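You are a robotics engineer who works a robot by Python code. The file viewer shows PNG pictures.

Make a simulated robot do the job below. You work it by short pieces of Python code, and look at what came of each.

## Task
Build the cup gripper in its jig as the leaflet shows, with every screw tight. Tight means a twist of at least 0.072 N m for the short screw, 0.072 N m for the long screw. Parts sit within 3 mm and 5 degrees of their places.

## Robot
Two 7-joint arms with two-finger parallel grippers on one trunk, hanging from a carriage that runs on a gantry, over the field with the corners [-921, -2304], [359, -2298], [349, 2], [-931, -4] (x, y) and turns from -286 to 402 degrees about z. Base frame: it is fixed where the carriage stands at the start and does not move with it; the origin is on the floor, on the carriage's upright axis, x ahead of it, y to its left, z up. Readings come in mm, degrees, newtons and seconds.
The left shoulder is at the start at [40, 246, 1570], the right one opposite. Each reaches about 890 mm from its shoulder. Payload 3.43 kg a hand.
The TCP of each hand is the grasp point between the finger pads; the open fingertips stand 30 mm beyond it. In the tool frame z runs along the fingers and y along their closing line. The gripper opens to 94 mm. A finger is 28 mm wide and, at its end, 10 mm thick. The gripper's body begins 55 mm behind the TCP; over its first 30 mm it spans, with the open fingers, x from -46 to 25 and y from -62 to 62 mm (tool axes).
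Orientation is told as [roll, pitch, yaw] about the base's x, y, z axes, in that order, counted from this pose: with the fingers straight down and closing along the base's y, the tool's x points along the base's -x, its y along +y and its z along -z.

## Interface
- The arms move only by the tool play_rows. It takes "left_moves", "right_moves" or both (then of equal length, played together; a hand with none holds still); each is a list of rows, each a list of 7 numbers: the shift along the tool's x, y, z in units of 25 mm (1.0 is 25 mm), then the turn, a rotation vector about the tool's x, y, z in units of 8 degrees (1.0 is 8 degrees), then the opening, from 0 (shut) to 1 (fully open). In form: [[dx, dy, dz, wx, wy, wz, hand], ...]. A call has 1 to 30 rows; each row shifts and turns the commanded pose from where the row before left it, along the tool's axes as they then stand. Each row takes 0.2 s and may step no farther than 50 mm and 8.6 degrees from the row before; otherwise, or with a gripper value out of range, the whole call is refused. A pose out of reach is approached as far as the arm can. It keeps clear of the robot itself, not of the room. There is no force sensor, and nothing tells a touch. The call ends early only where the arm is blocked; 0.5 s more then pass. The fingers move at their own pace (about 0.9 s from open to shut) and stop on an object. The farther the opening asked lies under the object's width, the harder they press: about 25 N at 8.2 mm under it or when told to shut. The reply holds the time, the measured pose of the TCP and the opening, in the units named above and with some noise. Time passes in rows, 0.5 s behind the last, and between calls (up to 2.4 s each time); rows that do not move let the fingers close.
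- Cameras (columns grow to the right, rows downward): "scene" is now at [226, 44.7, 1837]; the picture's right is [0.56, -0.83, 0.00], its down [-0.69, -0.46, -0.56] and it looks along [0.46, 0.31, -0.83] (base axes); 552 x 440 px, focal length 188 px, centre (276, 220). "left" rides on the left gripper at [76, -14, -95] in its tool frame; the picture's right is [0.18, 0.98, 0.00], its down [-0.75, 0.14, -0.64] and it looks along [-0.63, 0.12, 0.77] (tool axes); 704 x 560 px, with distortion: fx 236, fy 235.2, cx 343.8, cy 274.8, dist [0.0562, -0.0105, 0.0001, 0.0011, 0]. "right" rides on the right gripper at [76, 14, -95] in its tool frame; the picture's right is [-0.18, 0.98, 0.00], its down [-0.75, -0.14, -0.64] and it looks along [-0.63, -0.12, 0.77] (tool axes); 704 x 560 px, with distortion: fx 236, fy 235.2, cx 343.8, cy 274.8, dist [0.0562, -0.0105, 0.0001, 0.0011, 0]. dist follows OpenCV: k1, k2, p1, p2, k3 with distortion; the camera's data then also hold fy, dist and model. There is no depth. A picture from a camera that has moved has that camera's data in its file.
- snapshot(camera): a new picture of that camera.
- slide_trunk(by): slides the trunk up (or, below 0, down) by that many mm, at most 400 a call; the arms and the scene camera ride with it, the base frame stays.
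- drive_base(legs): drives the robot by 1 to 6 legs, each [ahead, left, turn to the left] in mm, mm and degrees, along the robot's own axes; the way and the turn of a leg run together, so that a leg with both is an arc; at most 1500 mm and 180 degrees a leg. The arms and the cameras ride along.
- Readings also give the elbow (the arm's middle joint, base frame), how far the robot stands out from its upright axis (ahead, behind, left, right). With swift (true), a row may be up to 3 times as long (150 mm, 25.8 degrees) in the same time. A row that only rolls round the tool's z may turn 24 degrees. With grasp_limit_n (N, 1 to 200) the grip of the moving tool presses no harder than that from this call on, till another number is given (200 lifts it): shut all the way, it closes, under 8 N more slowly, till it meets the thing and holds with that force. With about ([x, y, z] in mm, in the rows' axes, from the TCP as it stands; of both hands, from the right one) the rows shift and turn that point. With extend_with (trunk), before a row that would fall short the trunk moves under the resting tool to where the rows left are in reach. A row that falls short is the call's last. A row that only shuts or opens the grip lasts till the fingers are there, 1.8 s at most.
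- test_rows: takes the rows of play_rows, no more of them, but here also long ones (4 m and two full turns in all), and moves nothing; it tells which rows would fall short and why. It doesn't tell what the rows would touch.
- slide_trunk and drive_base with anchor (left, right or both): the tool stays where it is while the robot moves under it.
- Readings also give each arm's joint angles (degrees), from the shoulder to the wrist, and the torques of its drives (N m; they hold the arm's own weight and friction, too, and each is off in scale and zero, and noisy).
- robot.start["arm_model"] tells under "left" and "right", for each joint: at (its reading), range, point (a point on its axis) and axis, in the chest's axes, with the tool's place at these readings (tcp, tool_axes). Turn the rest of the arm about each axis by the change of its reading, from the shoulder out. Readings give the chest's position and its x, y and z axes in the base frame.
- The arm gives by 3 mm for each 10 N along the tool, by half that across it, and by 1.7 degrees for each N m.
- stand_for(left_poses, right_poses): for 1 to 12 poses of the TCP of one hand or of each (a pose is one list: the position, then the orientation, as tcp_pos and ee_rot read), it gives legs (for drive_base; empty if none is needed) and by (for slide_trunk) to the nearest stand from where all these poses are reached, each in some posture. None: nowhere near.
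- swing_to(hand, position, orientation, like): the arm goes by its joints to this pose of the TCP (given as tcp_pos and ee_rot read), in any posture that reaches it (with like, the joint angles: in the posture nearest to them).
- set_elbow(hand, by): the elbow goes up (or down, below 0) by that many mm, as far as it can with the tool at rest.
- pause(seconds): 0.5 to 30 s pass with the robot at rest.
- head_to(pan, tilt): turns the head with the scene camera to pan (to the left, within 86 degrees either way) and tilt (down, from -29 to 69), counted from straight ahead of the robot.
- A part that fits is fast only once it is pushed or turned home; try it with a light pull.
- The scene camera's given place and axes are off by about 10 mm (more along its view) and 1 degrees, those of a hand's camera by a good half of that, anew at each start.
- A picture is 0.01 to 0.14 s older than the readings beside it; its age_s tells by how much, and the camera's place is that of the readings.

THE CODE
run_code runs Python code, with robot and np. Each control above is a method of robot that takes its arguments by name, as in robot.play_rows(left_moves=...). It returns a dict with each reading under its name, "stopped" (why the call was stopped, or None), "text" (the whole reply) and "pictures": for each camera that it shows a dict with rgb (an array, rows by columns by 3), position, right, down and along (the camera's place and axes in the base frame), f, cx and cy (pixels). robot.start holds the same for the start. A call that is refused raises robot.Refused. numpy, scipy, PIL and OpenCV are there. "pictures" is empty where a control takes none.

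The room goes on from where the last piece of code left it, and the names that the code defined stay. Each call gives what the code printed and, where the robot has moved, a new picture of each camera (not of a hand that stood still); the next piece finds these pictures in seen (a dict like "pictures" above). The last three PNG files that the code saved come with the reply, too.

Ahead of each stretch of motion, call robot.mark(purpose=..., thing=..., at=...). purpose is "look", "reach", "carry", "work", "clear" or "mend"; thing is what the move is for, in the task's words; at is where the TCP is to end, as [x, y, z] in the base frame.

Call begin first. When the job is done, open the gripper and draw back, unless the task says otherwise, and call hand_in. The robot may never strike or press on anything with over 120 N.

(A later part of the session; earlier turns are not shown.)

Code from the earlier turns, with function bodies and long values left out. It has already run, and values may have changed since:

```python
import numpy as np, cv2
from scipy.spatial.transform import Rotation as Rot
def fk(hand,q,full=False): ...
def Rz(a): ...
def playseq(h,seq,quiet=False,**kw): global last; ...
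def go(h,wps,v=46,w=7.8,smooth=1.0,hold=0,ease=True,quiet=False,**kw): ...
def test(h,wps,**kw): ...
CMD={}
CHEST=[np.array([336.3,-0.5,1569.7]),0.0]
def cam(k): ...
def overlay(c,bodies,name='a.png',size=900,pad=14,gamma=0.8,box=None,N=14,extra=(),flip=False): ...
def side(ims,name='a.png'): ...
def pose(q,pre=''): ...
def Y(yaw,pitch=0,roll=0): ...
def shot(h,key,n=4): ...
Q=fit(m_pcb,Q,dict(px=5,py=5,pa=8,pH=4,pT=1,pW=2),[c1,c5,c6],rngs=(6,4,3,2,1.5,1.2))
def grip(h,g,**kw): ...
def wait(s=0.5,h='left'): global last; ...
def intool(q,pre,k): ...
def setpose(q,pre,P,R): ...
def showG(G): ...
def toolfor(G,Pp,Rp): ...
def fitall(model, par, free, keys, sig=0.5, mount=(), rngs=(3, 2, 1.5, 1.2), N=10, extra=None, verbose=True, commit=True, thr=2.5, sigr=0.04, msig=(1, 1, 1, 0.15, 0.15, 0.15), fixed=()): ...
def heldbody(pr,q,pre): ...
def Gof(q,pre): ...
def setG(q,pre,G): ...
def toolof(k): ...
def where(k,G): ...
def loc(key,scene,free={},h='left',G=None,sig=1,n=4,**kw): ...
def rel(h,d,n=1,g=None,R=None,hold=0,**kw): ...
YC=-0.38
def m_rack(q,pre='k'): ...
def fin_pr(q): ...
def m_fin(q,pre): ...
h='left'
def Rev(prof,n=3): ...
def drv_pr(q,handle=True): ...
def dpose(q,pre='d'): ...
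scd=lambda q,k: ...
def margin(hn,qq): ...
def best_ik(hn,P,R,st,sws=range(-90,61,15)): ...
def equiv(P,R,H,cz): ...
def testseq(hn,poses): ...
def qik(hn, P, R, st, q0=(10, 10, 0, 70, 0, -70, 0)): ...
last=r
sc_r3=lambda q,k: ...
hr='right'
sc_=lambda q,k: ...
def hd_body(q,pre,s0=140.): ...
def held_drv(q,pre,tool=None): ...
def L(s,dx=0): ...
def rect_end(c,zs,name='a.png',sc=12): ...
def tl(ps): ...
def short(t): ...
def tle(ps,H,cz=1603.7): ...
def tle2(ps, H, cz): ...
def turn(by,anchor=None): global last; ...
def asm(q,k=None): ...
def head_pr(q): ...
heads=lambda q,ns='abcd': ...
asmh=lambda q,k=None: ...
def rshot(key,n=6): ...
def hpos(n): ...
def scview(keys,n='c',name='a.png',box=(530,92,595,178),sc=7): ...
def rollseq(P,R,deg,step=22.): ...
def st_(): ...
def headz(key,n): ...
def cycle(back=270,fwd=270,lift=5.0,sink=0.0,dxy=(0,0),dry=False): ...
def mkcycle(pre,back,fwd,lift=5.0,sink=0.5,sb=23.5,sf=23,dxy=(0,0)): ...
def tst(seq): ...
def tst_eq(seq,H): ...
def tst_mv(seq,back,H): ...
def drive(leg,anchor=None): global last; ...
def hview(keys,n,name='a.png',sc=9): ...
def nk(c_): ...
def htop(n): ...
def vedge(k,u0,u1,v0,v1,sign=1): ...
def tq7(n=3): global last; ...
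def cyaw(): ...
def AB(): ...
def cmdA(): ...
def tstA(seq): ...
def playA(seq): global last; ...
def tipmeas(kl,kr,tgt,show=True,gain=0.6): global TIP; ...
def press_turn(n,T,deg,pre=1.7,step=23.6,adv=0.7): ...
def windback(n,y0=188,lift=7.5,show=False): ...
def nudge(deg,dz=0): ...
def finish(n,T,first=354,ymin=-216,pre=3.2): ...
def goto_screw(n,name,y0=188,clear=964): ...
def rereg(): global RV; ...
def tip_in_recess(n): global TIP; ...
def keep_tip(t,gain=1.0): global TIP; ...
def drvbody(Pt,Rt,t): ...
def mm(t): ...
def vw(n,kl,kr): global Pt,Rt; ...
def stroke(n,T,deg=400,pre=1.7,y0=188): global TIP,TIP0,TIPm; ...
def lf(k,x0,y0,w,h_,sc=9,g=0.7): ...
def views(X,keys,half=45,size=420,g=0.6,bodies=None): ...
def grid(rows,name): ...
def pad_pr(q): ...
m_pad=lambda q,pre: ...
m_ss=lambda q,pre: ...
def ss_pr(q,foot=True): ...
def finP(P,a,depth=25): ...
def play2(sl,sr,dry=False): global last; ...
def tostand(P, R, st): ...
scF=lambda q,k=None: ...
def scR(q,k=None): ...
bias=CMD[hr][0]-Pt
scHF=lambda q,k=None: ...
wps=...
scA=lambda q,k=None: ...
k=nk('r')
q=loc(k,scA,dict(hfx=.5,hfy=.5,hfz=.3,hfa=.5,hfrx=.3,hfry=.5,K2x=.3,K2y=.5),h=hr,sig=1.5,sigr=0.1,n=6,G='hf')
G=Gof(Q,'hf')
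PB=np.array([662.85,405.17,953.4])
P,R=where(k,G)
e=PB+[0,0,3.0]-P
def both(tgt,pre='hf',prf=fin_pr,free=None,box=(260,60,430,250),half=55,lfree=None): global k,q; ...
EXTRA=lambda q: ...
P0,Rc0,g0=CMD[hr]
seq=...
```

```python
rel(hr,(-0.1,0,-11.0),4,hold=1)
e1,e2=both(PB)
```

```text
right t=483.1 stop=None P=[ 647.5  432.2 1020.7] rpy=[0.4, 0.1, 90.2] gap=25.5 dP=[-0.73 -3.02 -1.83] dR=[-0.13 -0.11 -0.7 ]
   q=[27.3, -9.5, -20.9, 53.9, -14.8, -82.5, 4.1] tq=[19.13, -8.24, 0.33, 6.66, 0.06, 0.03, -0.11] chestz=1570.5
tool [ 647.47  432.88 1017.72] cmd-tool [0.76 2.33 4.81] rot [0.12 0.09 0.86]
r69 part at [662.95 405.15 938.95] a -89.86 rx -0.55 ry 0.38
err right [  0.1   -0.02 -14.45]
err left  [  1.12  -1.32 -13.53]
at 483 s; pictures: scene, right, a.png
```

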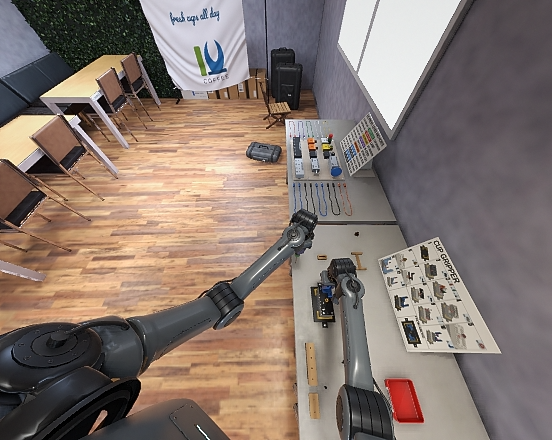

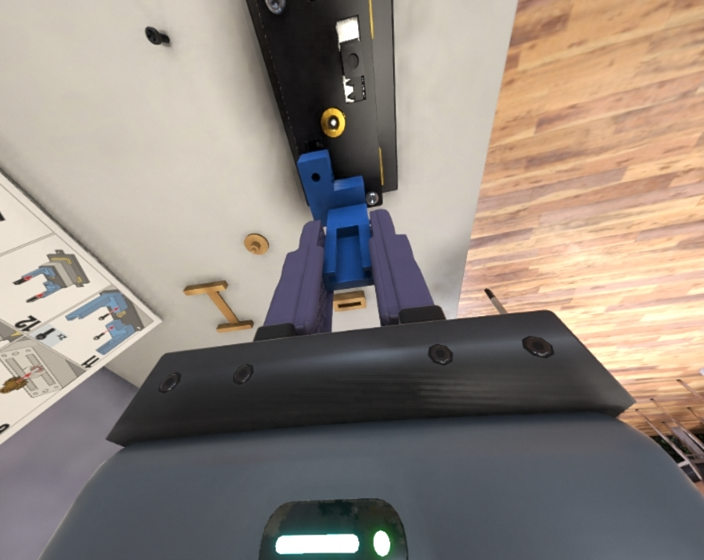

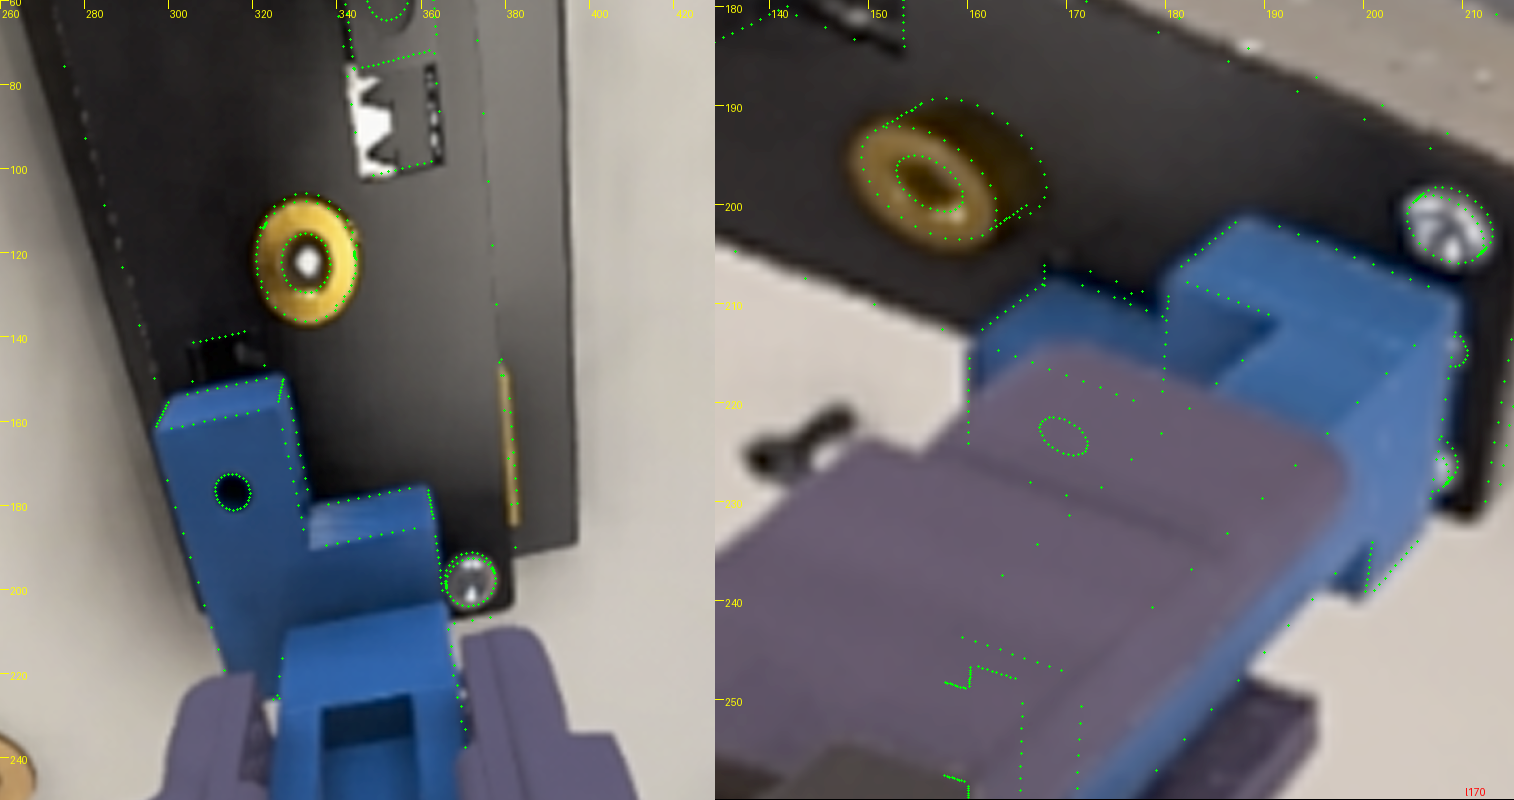

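```python
rel(hr,(0,0,-2.3),2,hold=1)
k=nk('r');q=loc(k,scA,dict(hfx=.5,hfy=.2,hfz=.3,hfry=1),h=hr,sig=1.5,sigr=0.1,n=6,verbose=0);P,R=where(k,Gof(q,'hf'))
def leftz(P,R,prf,free=dict(wx=.15,wy=.15,wz=2,wrx=1,wry=1)):
    kl=nk('l');shot(h,kl,6);q2=dict(Q);q2.update(setpose({},'w',P,R))
    sc2=lambda q,k=None:asmh(q)+EXTRA(q)+[(prf(q),*pose(q,'w'))]
    q2=fitall(sc2,q2,free,[kl],sig=1.5,sigr=0.08,verbose=1);return q2
q2=leftz(np.r_[PB[:2],941.5],R,fin_pr)
```

```text
right t=483.7 stop=None P=[ 648.2  432.3 1020.5] rpy=[0.4, 0.1, 90.2] gap=25.5 dP=[-0.03 -2.92  0.27] dR=[-0.13 -0.11 -0.7 ]
   q=[27.4, -9.5, -21.0, 53.4, -14.7, -82.2, 4.1] tq=[18.78, -7.52, 0.36, 6.76, 0.02, -0.03, -0.09] chestz=1570.5
tool [ 647.06  432.92 1016.06] cmd-tool [1.17 2.29 4.17] rot [0.02 0.18 0.57]
r70 part at [662.76 405.28 937.55] a -89.58 rx -0.41 ry 0.29
wx=662.71(0.14) wy=404.86(0.11) wz=940.91(0.38) wrx=-1.15(0.16) wry=-0.95(0.29)
   l171 [-0.84 -0.6   0.83 -0.02 -0.07  0.06] n 630 med 0.20
at 484 s; pictures: scene
```

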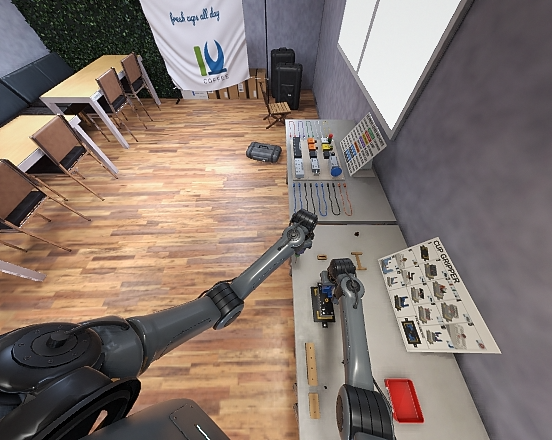

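```python
def fkz(hn=hr):
    return CHEST[0]+Rz(CHEST[1])@fk(hn,last[hn+'_joint angles'])[0]
z0=fkz();rel(hr,(0,0,-2.6),2,hold=1);print(fkz()-z0)
k=nk('r');q=loc(k,scA,dict(hfx=.5,hfy=.2,hfz=.3,hfry=1),h=hr,sig=1.5,sigr=0.1,n=6,verbose=0);P,R=where(k,Gof(q,'hf'))
q2=leftz(np.r_[PB[:2],939.5],R,fin_pr)
```

```text
right t=484.4 stop=None P=[ 648.4  432.6 1020.3] rpy=[0.3, 0.3, 90.3] gap=25.5 dP=[ 0.17 -2.62  2.67] dR=[-0.33 -0.21 -0.6 ]
   q=[27.7, -9.6, -21.1, 53.0, -14.6, -82.2, 4.1] tq=[16.24, -6.3, 0.42, 4.99, 0.11, 0.16, -0.12] chestz=1570.7
[-0.01  1.13  0.45]
tool [ 647.6   433.07 1015.89] cmd-tool [0.63 2.15 1.74] rot [0.28 0.16 0.96]
r71 part at [663.1  404.97 937.42] a -89.96 rx -0.75 ry 0.32
wx=662.72(0.14) wy=404.85(0.11) wz=941.07(0.37) wrx=-1.84(0.14) wry=-1.12(0.28)
   l172 [-0.94 -0.55  0.97 -0.   -0.1   0.04] n 634 med 0.21
at 484 s; pictures: scene
```

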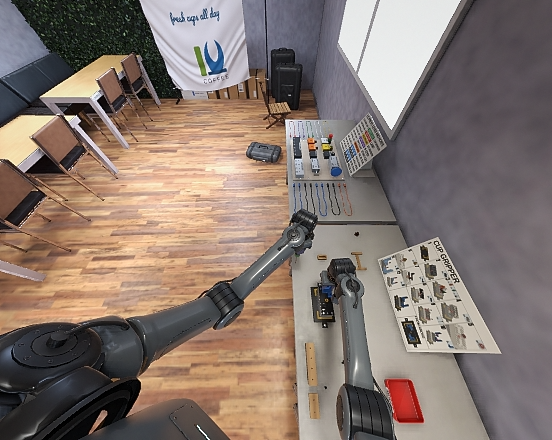

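```python
P0,Rc0,g0=CMD[hr]
Rg=Y(Q['fBa']-180);Pg=finP((Q['fBx'],Q['fBy'],848.2),Q['fBa'],38)-Rg@[0,YC,0]
Rcg=Rot.from_rotvec(np.radians([0.15,-0.15,0.7])).as_matrix()@Rg
robot.mark(purpose='clear',thing='first blue finger',at=[float(x) for x in P0+[0,0,60]])
playseq(hr,[(P0+[0,0,2.2],Rc0,g0),(P0+[0,0,2.2],Rc0,42)],quiet=True)
P0,Rc0,g0=CMD[hr]
robot.mark(purpose='reach',thing='second blue finger',at=[float(x) for x in Pg])
wps=[(P0+[0,0,50],Rc0,42,25),(P0+[2,-30,72],Y(84),44),(Pg+bias+[-5,60,100],Y(10),44),(Pg+bias+[0,0,52],Rcg,44)]
test(hr,wps);go(hr,wps,hold=1,smooth=0.6)
k=nk('r');q=loc(k,lambda q,k=None:m_fin(q,'fB')+m_pad(q,'u2')+m_ss(q,'t2'),dict(u2x=1,u2y=1,u2a=2,t2x=1,t2y=1),h=hr,sig=1.5,sigr=0.1);G=intool(Q,'fB',k);showG(G)
print('upright centre in tool',G[0]+G[1]@[-27.9,-15.55,85])
Q.update(FBx=662.85,FBy=405.17,FBz=941.4,FBa=-89.75,FBrx=0.,FBry=0.)
kl=nk('l');shot(h,kl,6);q2=fitall(lambda q,k=None:asmh(q)+m_fin(q,'FB'),Q,dict(FBx=.4,FBy=.4,FBz=2,FBa=1,FBrx=2,FBry=2),[kl],sig=1.5,sigr=0.08)
side([overlay(cam(k),m_fin(q,'fB')+m_pad(q,'u2')+m_ss(q,'t2'),None,size=800,box=(200,20,520,330))]+views((650,420,975),[kl],half=70,size=800,bodies=lambda k_:asmh(q2)+m_fin(q2,'FB'),g=0.7),'a.png')
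```

```text
16 rows: every row is in reach
right t=489.1 stop=None P=[697.8   9.8 981.5] rpy=[-0.4, -0.2, -1.9] gap=43.7 dP=[-2.68 -4.14  1.42] dR=[-0.56 -0.04 -0.18]
   q=[-34.3, -10.0, 12.7, 114.0, 5.9, -78.5, 37.1] tq=[-0.75, 0.41, -0.38, 6.52, 0.09, -0.09, -0.09] chestz=1570.0
u2x=782.07(0.27) u2y=6.06(0.20) u2a=115.55(0.90) t2x=618.65(0.16) t2y=75.06(0.16)
   r72 [ 0.37 -0.08  0.47  0.    0.03  0.03] n 291 med 0.18
tool [697.94  10.39 982.66] cmd-tool [ 2.54  3.55 -2.58] rot [ 0.38 -0.13  0.35]
in tool [ 27.53 -14.88 134.5 ] [ -0.23  -0.03 179.65]
upright centre in tool [-0.51  0.15 49.46]
FBx=662.39(0.31) FBy=404.86(0.20) FBz=940.98(0.45) FBa=-89.88(0.26) FBrx=-1.10(0.13) FBry=-0.93(0.20)
   l173 [-0.58 -0.66  0.64 -0.02 -0.06  0.08] n 664 med 0.18
at 489 s; pictures: scene, right, a.png
```

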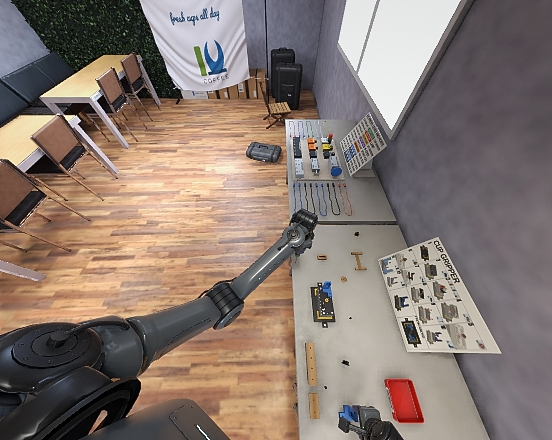

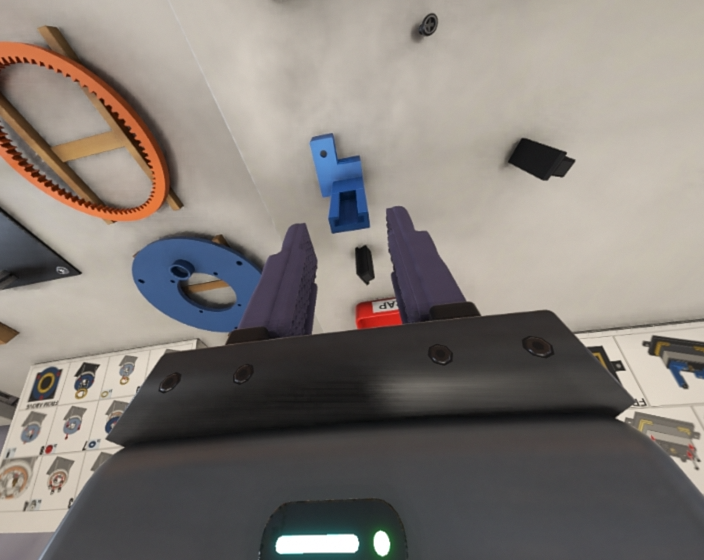

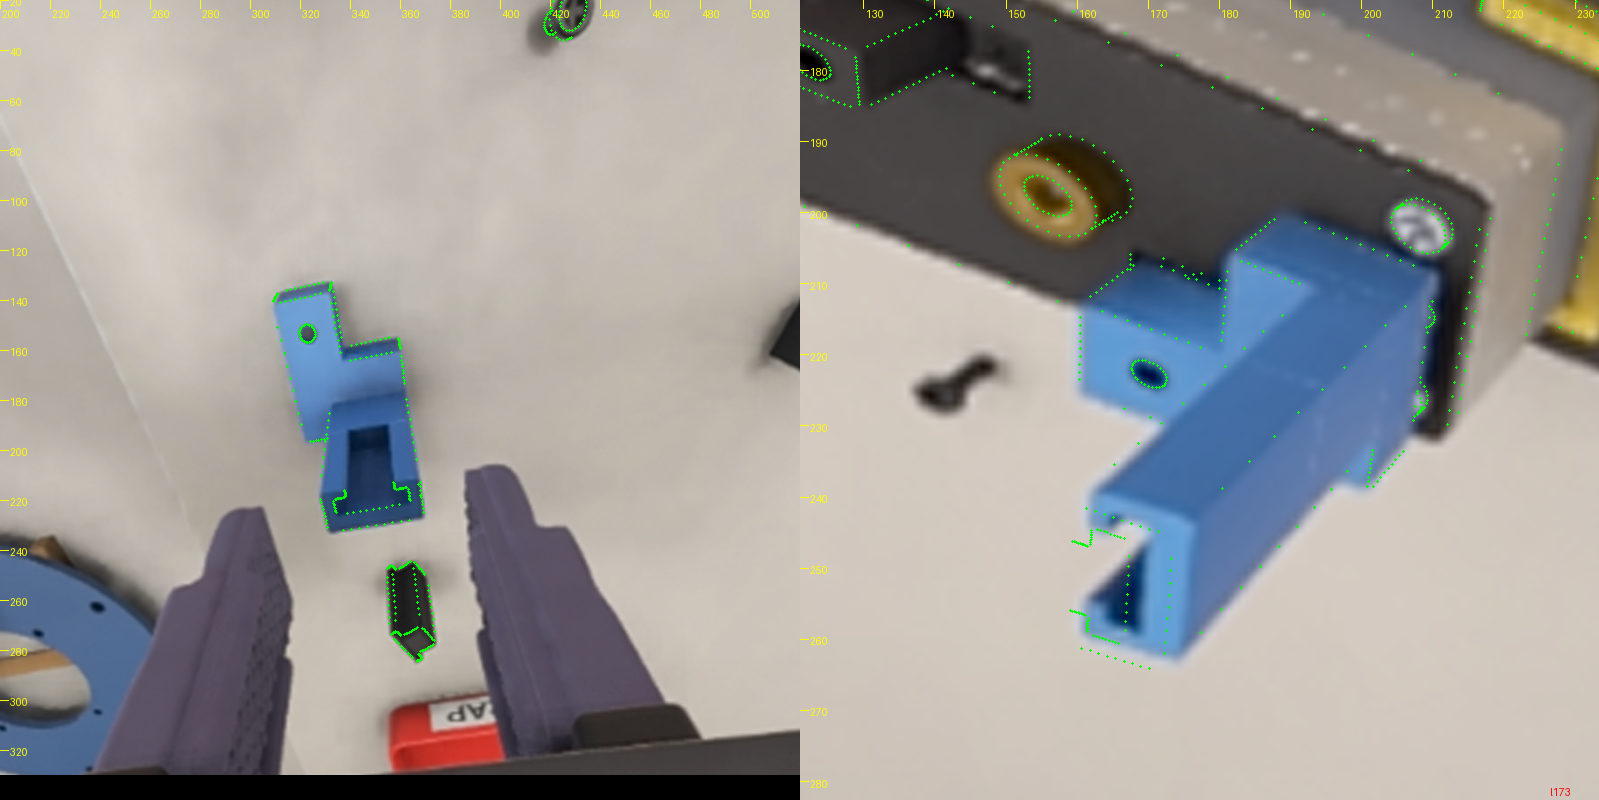

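```python
Q.update({k_:q[k_] for k_ in ['u2x','u2y','u2a','t2x','t2y']})
Pt,Rt=toolof(k);e=Pg-Pt
Rfix=Rot.from_rotvec(0.7*Rot.from_matrix(Rg@Rt.T).as_rotvec()).as_matrix()@CMD[hr][1]
go(hr,[(CMD[hr][0]+e*[1,1,0.5],Rfix,41),(CMD[hr][0]+e+[0,0,0.5],Rfix,40,22)],hold=1,quiet=True)
k=nk('r');q=loc(k,lambda q,k=None:m_fin(q,'fB')+m_pad(q,'u2'),{},h=hr,sig=1.5,sigr=0.1);G=intool(Q,'fB',k);showG(G)
uc=G[0]+G[1]@[-27.9,-15.55,85];print('upright centre in tool',uc)
assert abs(uc[1]-YC)<1.6 and abs(uc[0])<4
grip(hr,15);wait(0.5,hr)
setG(Q,'hf',G)
k=nk('r');shot(hr,k,6)
q=fitall(scHF,Q,dict(hfx=1,hfy=1,hfz=0.4,hfa=1,hfrx=.5,hfry=.5),[k],sig=0.01,sigr=0.001,commit=False)
q['_tool']=toolof(k);G=Gof(q,'hf');showG(G);print('upright centre in tool',G[0]+G[1]@[-27.9,-15.55,85])
Q.update({k_:q[k_] for k_ in q if k_.startswith('hf')})
side([overlay(cam(k),scHF(q),None,size=800,box=(250,120,440,310))],'a.png')
```

```text
r73 [0.56 0.02 0.07 0.01 0.06 0.05] n 197 med 0.20
tool [697.68   9.78 925.89] cmd-tool [ 3.35  4.47 -0.77] rot [ 0.17 -0.14  0.57]
in tool [ 27.08 -15.23  77.66] [   0.14    0.01 -179.88]
upright centre in tool [-0.77  0.6  -7.31]
right t=490.7 stop=None P=[698.3   9.9 927.2] rpy=[0.2, 0.0, -2.4] gap=25.7 dP=[-2.73 -4.35  2.08] dR=[-0.11  0.13 -0.43]
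   q=[-31.0, -10.0, 15.1, 102.8, 1.4, -70.3, 40.1] tq=[-0.55, -0.45, -0.08, 6.12, 0.02, 0.01, -0.11] chestz=1570.7
right t=491.2 stop=None P=[698.3   9.9 927.2] rpy=[0.2, 0.0, -2.4] gap=25.7 dP=[-2.73 -4.35  2.08] dR=[-0.11  0.13 -0.43]
   q=[-31.0, -10.0, 15.1, 102.8, 1.4, -70.3, 40.1] tq=[-0.56, -0.42, 0.02, 6.09, -0.03, 0.01, -0.14] chestz=1570.6
hfx=-26.91(0.08) hfy=-16.08(0.06) hfz=-78.15(0.24) hfa=-180.09(0.23) hfrx=-0.16(0.10) hfry=-0.21(0.18)
   r74 [ 0. -0.  0. -0. -0.  0.] n 121 med 0.19
in tool [ 26.91 -16.08  78.15] [  0.16   0.21 179.91]
upright centre in tool [-0.71 -0.34 -6.91]
at 491 s; pictures: scene, right, a.png
```

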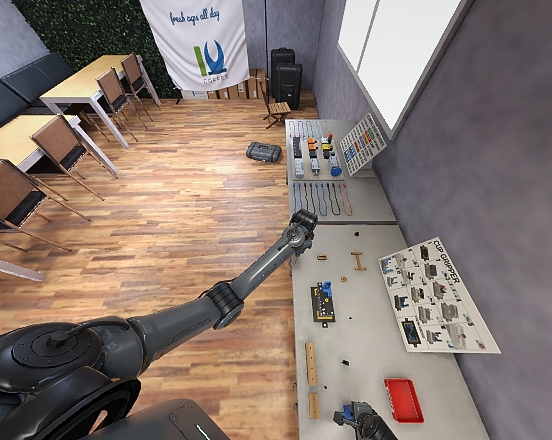

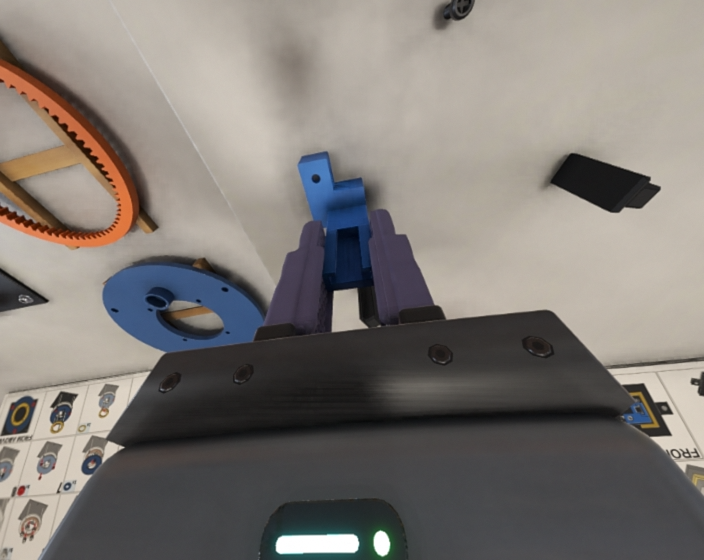

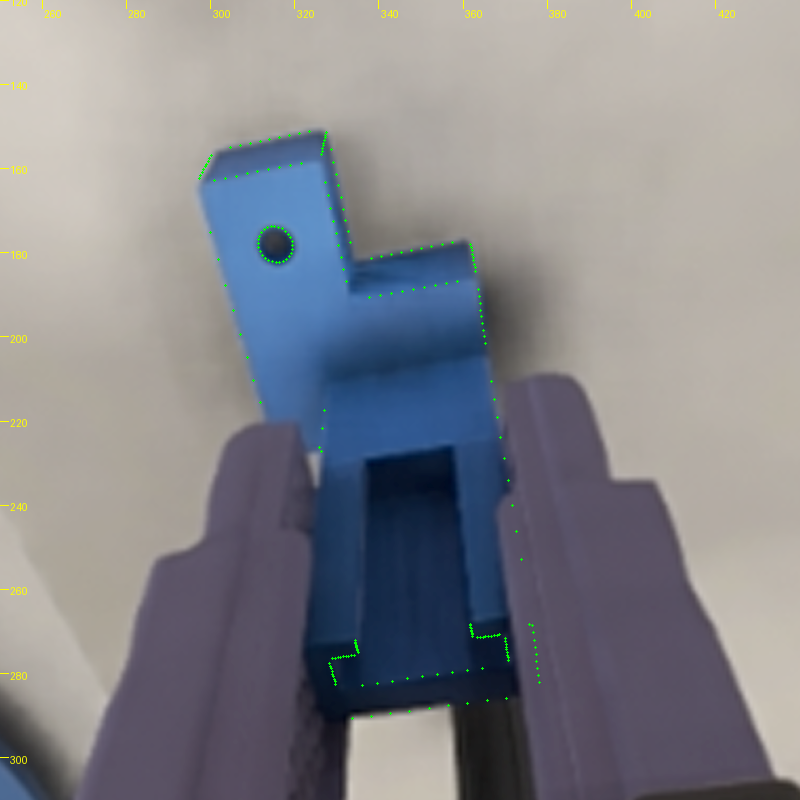

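```python
PA=np.array([Q['Kx'],Q['Ky'],953.4]);RA=Rz(90.2)
Pt1,Rt1=toolfor(G,PA+[0,-5,20],RA);Pend,_=toolfor(G,PA-[0,0,12],RA)
Rc1=Rot.from_rotvec(np.radians([0.15,0.0,0.7])).as_matrix()@Rt1
P0,Rc0,g0=CMD[hr];bias=np.array([1.8,3.3,2.0])
robot.mark(purpose='carry',thing='second blue finger',at=[float(x) for x in Pend])
wps=[(P0+[0,0,25],Rc0,g0,20),(P0+[-12,50,95],Y(-20),g0),(np.r_[Pt1[:2]+bias[:2]+[4,-60],Pt1[2]+10],Y(-80),g0),(Pt1+bias,Rc1,g0,30)]
t=test(hr,wps);assert 'every row' in t['text']
go(hr,wps,hold=1)
EXTRA=lambda q:m_fin(q,'FB')
scA=lambda q,k=None:asmh(q)+EXTRA(q)+[heldbody(fin_pr(q),q,'hf')]
k=nk('r');q=loc(k,scA,dict(hfx=.5,hfy=.5,hfz=.3,hfa=.5,hfrx=.3,hfry=.5,Kx=.3,Ky=.5,FBx=.5,FBy=.5,FBz=.5,FBrx=1,FBry=1,FBa=1),h=hr,sig=1.5,sigr=0.1,n=6,G='hf')
side([overlay(cam(k),scA(q),None,size=1100,box=(230,0,460,250))],'a.png')
```

```text
15 rows: every row is in reach
right t=494.7 stop=None P=[ 649.1  326.6 1052.9] rpy=[0.3, 0.2, -89.5] gap=25.7 dP=[-1.11 -2.01 -0.59] dR=[-0.15 -0.14 -0.49]
   q=[11.6, -1.7, -34.0, 83.6, 50.5, -96.1, 129.8] tq=[13.02, -5.63, 0.7, 6.9, 0.01, 0.06, -0.15] chestz=1570.6
hfx=-26.99(0.08) hfy=-16.23(0.07) hfz=-78.13(0.20) hfa=-180.24(0.21) hfrx=-0.74(0.09) hfry=-0.04(0.16) Kx=632.26(0.12) Ky=357.77(0.11) FBx=662.65(0.21) FBy=404.95(0.09) FBz=941.38(0.41) FBrx=-0.39(0.31) FBry=-1.37(0.70) FBa=-89.31(0.19)
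   r75 [ 0.82 -0.95 -0.09 -0.02  0.    0.35] n 397 med 0.28
tool [ 649.34  326.15 1052.41] cmd-tool [0.87 2.46 1.08] rot [0.11 0.15 0.03]
r75 part at [633.09 353.21 974.31] a 90.72 rx 0.20 ry 0.43
at 495 s; pictures: scene, right, a.png
```

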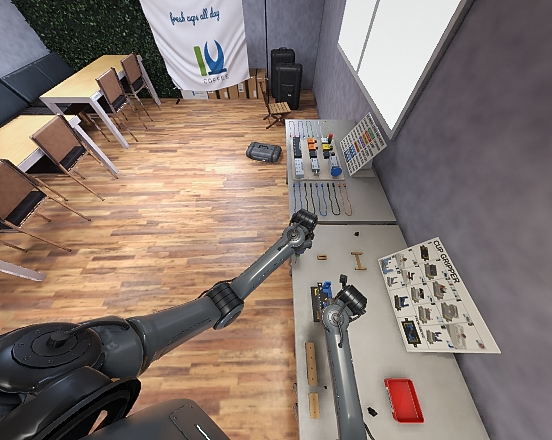

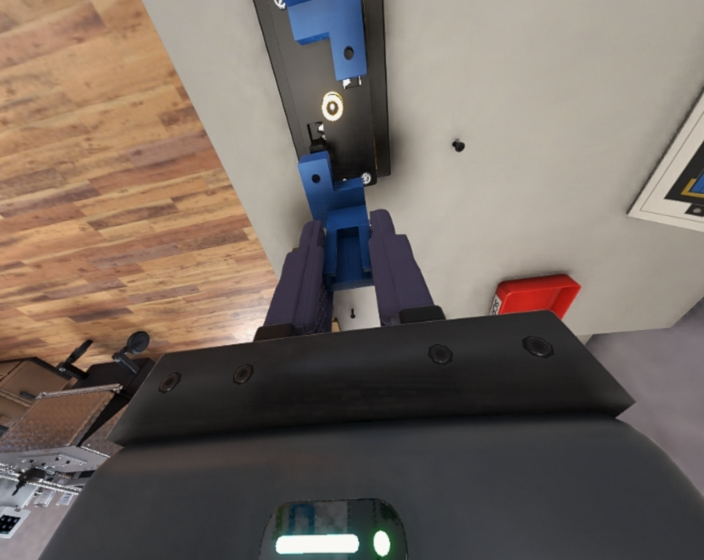

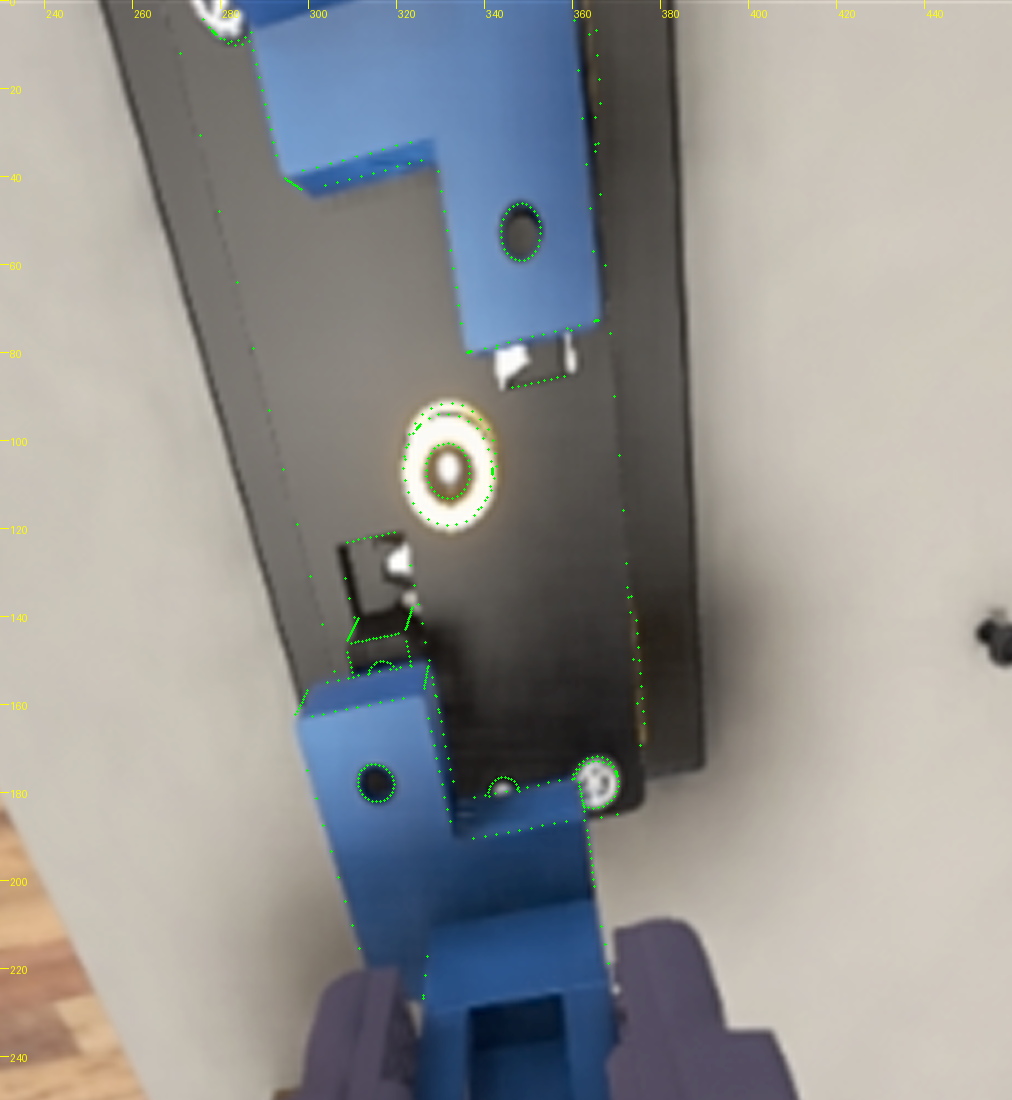

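```python
Q.update({k_:q[k_] for k_ in q if k_.startswith('hf') or k_.startswith('FB')});Q['FBry']=-0.5;G=Gof(Q,'hf')
PA=np.array([632.32,357.65,953.4])
P,R=where(k,G);Pt,Rt=toolof(k)
dR=Rz(-0.4);Pn=PA+[0,0,3.2]+dR@(Pt-P)
rel(hr,Pn-Pt,2,R=dR@CMD[hr][1],hold=2)
e1,e2=both(PA,box=(230,0,460,250))
```

```text
r75 part at [633.09 353.21 974.31] a 90.72 rx 0.20 ry 0.43
right t=495.7 stop=None P=[ 647.8  328.6 1034.6] rpy=[0.3, 0.2, -89.9] gap=25.7 dP=[-1.46 -4.34 -1.18] dR=[-0.16 -0.14 -0.49]
   q=[10.9, -4.5, -31.2, 79.9, 49.6, -92.1, 128.7] tq=[13.06, -7.15, 0.06, 6.68, -0.02, 0.06, -0.1] chestz=1570.6
tool [ 648.07  329.33 1034.8 ] cmd-tool [1.19 3.61 0.98] rot [0.21 0.15 0.18]
r76 part at [632.11 356.4  956.65] a 90.17 rx 0.11 ry 0.43
err right [-0.21 -1.25  3.25]
err left  [-0.71 -1.49  2.67]
at 496 s; pictures: scene, right, a.png
```

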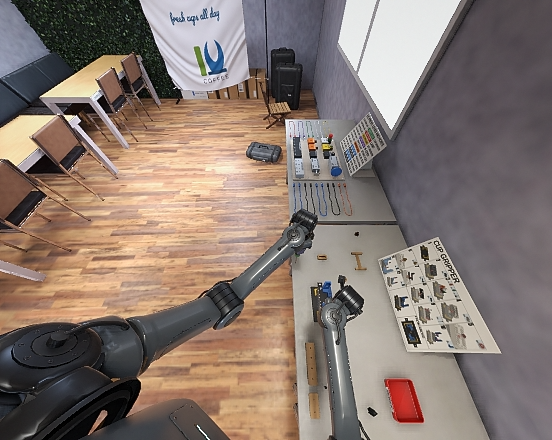

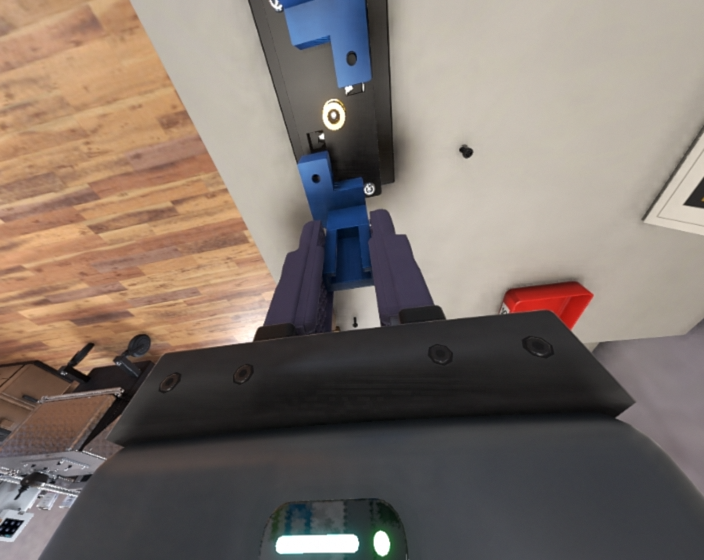

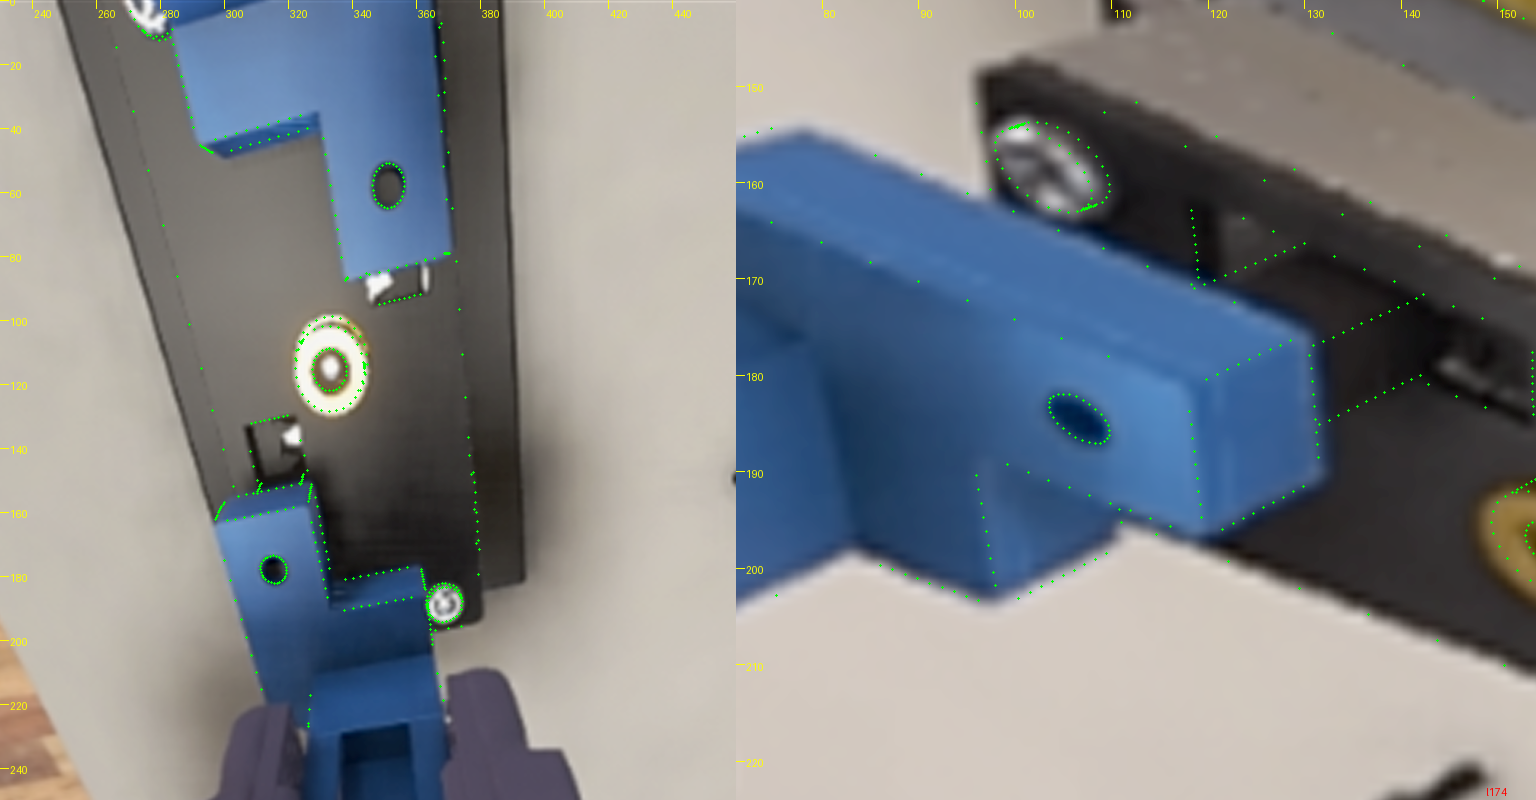

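```python
P0,Rc0,g0=CMD[hr];c_=np.array([0.25,1.05,0])
seq=[(P0+c_+[0,0,dz],Rc0,g0) for dz in(-1.0,-2.4,-4.4,-6.3)]
playseq(hr,seq+[seq[-1]])
e1,e2=both(PA,box=(230,0,460,250))
```

```text
right t=496.8 stop=None P=[ 647.6  331.1 1030.5] rpy=[0.1, 0.4, -89.9] gap=25.7 dP=[-1.91 -2.89  1.02] dR=[ 0.04  0.06 -0.49]
   q=[10.8, -5.3, -30.0, 78.9, 49.0, -90.9, 128.2] tq=[12.13, -5.48, -0.16, 5.31, 0.04, 0.11, -0.06] chestz=1570.7
tool [ 649.23  331.2  1030.76] cmd-tool [ 0.28  2.78 -1.28] rot [ 0.1  -0.04  0.05]
r77 part at [632.97 358.45 952.71] a 90.31 rx 0.30 ry 0.62
err right [ 0.65  0.8  -0.69]
err left  [ 0.2   0.57 -0.94]
at 497 s; pictures: scene, right, a.png
```

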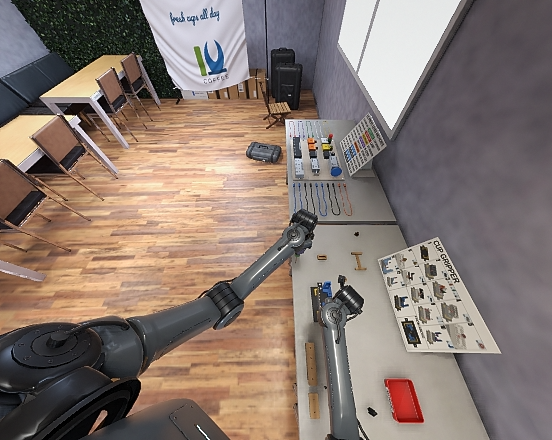

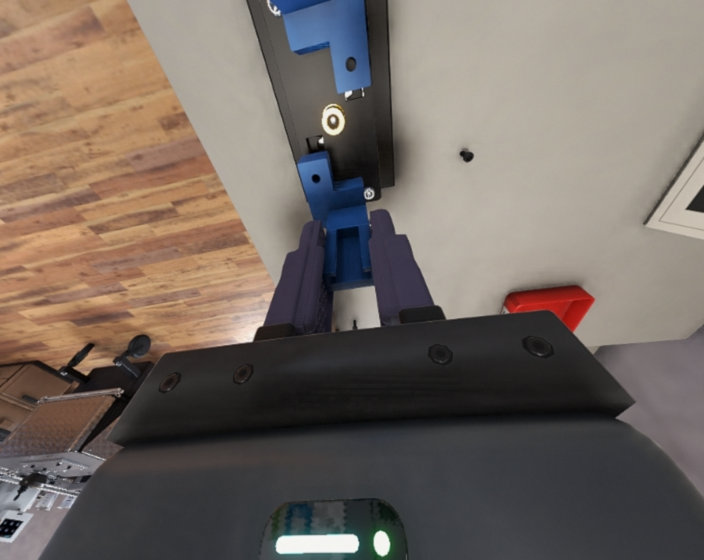

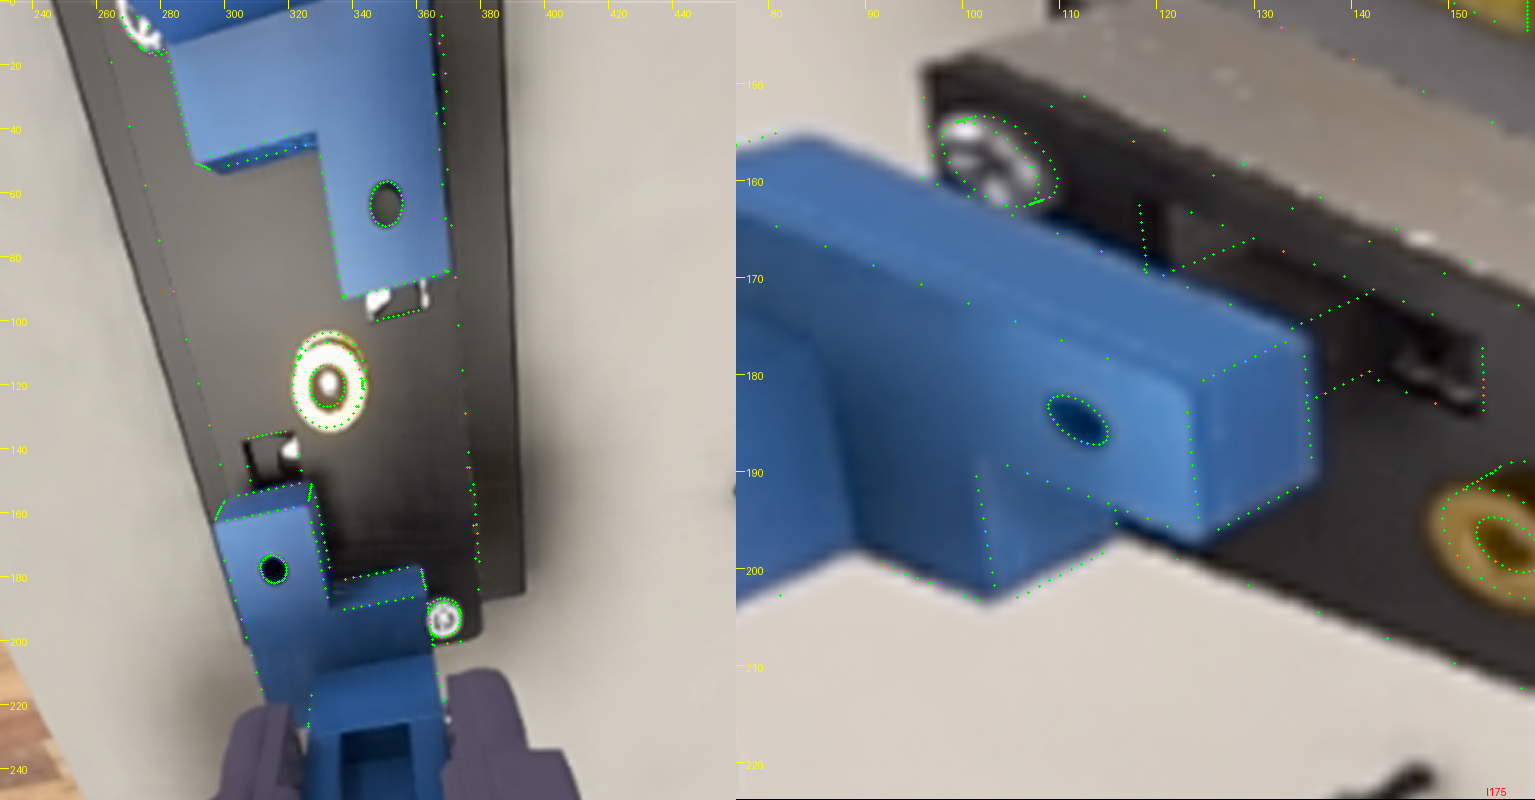

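```python
P0,Rc0,g0=CMD[hr];c_=np.array([-0.5,-0.7,0])
seq=[(P0+c_*0.5+[0,0,2.4],Rc0,g0),(P0+c_+[0,0,2.4],Rc0,g0),(P0+c_+[0,0,1.2],Rc0,g0),(P0+c_+[0,0,-0.5],Rc0,g0)]
playseq(hr,seq+[seq[-1]])
e1,e2=both(PA,box=(230,0,460,250))
```

```text
right t=497.9 stop=None P=[ 647.   329.7 1030.7] rpy=[0.1, 0.2, -89.9] gap=25.7 dP=[-2.01 -3.59  1.72] dR=[-0.16  0.06 -0.49]
   q=[10.7, -5.3, -30.1, 79.0, 49.2, -90.9, 128.1] tq=[11.28, -6.77, -0.27, 5.72, -0.04, 0.19, -0.08] chestz=1570.8
tool [ 648.39  330.44 1030.8 ] cmd-tool [ 0.62  2.85 -1.82] rot [ 0.03 -0.01  0.15]
r78 part at [632.22 357.81 952.78] a 90.20 rx 0.36 ry 0.58
err right [-0.1   0.16 -0.62]
err left  [-0.61  0.   -0.95]
at 498 s; pictures: scene, a.png
```

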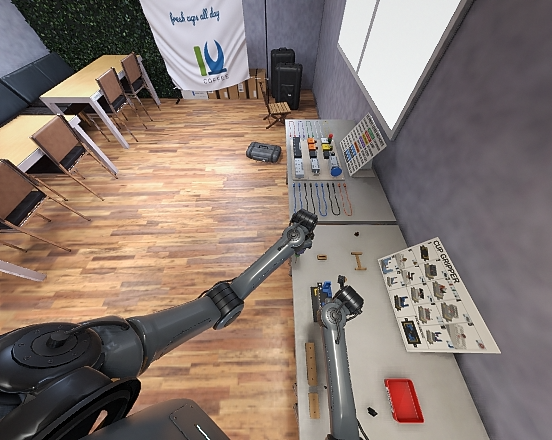

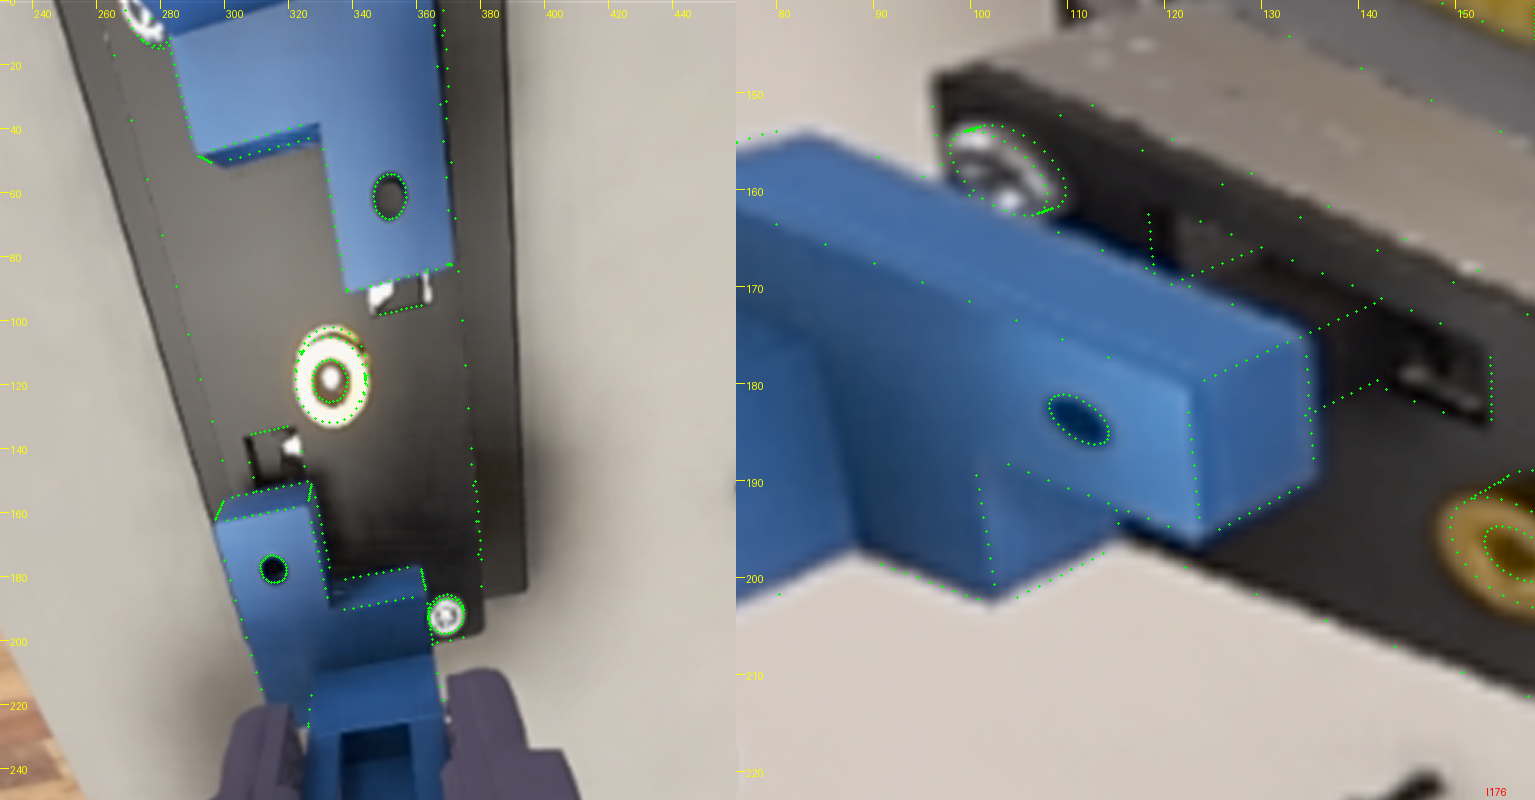

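```python
kk=['l167','l173','l174','l176']
grid([views((632.4,358,945),['r66','r69','r71','r75'],half=16,size=400,g=0.45,bodies=lambda k_:m_rack(Q,'K')),views((632.4,358,945),kk,half=20,size=400,g=0.45,bodies=lambda k_:m_rack(Q,'K')),
views((632.4,364,945),['r75','r76','r77','r78'],half=16,size=400,g=0.45)],'a.png')
for ks in (['r66'],['r69'],['r71'],['l167'],['l173'],['l171']):
    q=fitall(lambda q,k=None:asmh(q),Q,dict(Kx=1,Ky=1),ks,sig=1.5,sigr=0.08,commit=False,rngs=(1.5,1.2,1.0))
```

```text
Kx=632.56(0.08) Ky=357.52(0.07)
   r66 [-0.56 -0.46 -1.88  0.    0.02 -0.13] n 360 med 0.32
Kx=632.41(0.07) Ky=357.23(0.07)
   r69 [-1.17 -0.26 -2.66 -0.   -0.01 -0.13] n 263 med 0.30
Kx=632.62(0.07) Ky=357.46(0.07)
   r71 [-1.1  -0.49 -3.45  0.04  0.   -0.23] n 272 med 0.31
Kx=632.16(0.14) Ky=357.79(0.12)
   l167 [-0.91 -0.71  0.4  -0.04 -0.1   0.09] n 662 med 0.18
Kx=632.42(0.14) Ky=357.72(0.12)
   l173 [-0.46 -0.67  0.64 -0.01 -0.06  0.06] n 603 med 0.21
Kx=632.38(0.15) Ky=357.73(0.12)
   l171 [-0.65 -0.62  0.45 -0.04 -0.07  0.06] n 590 med 0.22
at 498 s; pictures: a.png
```

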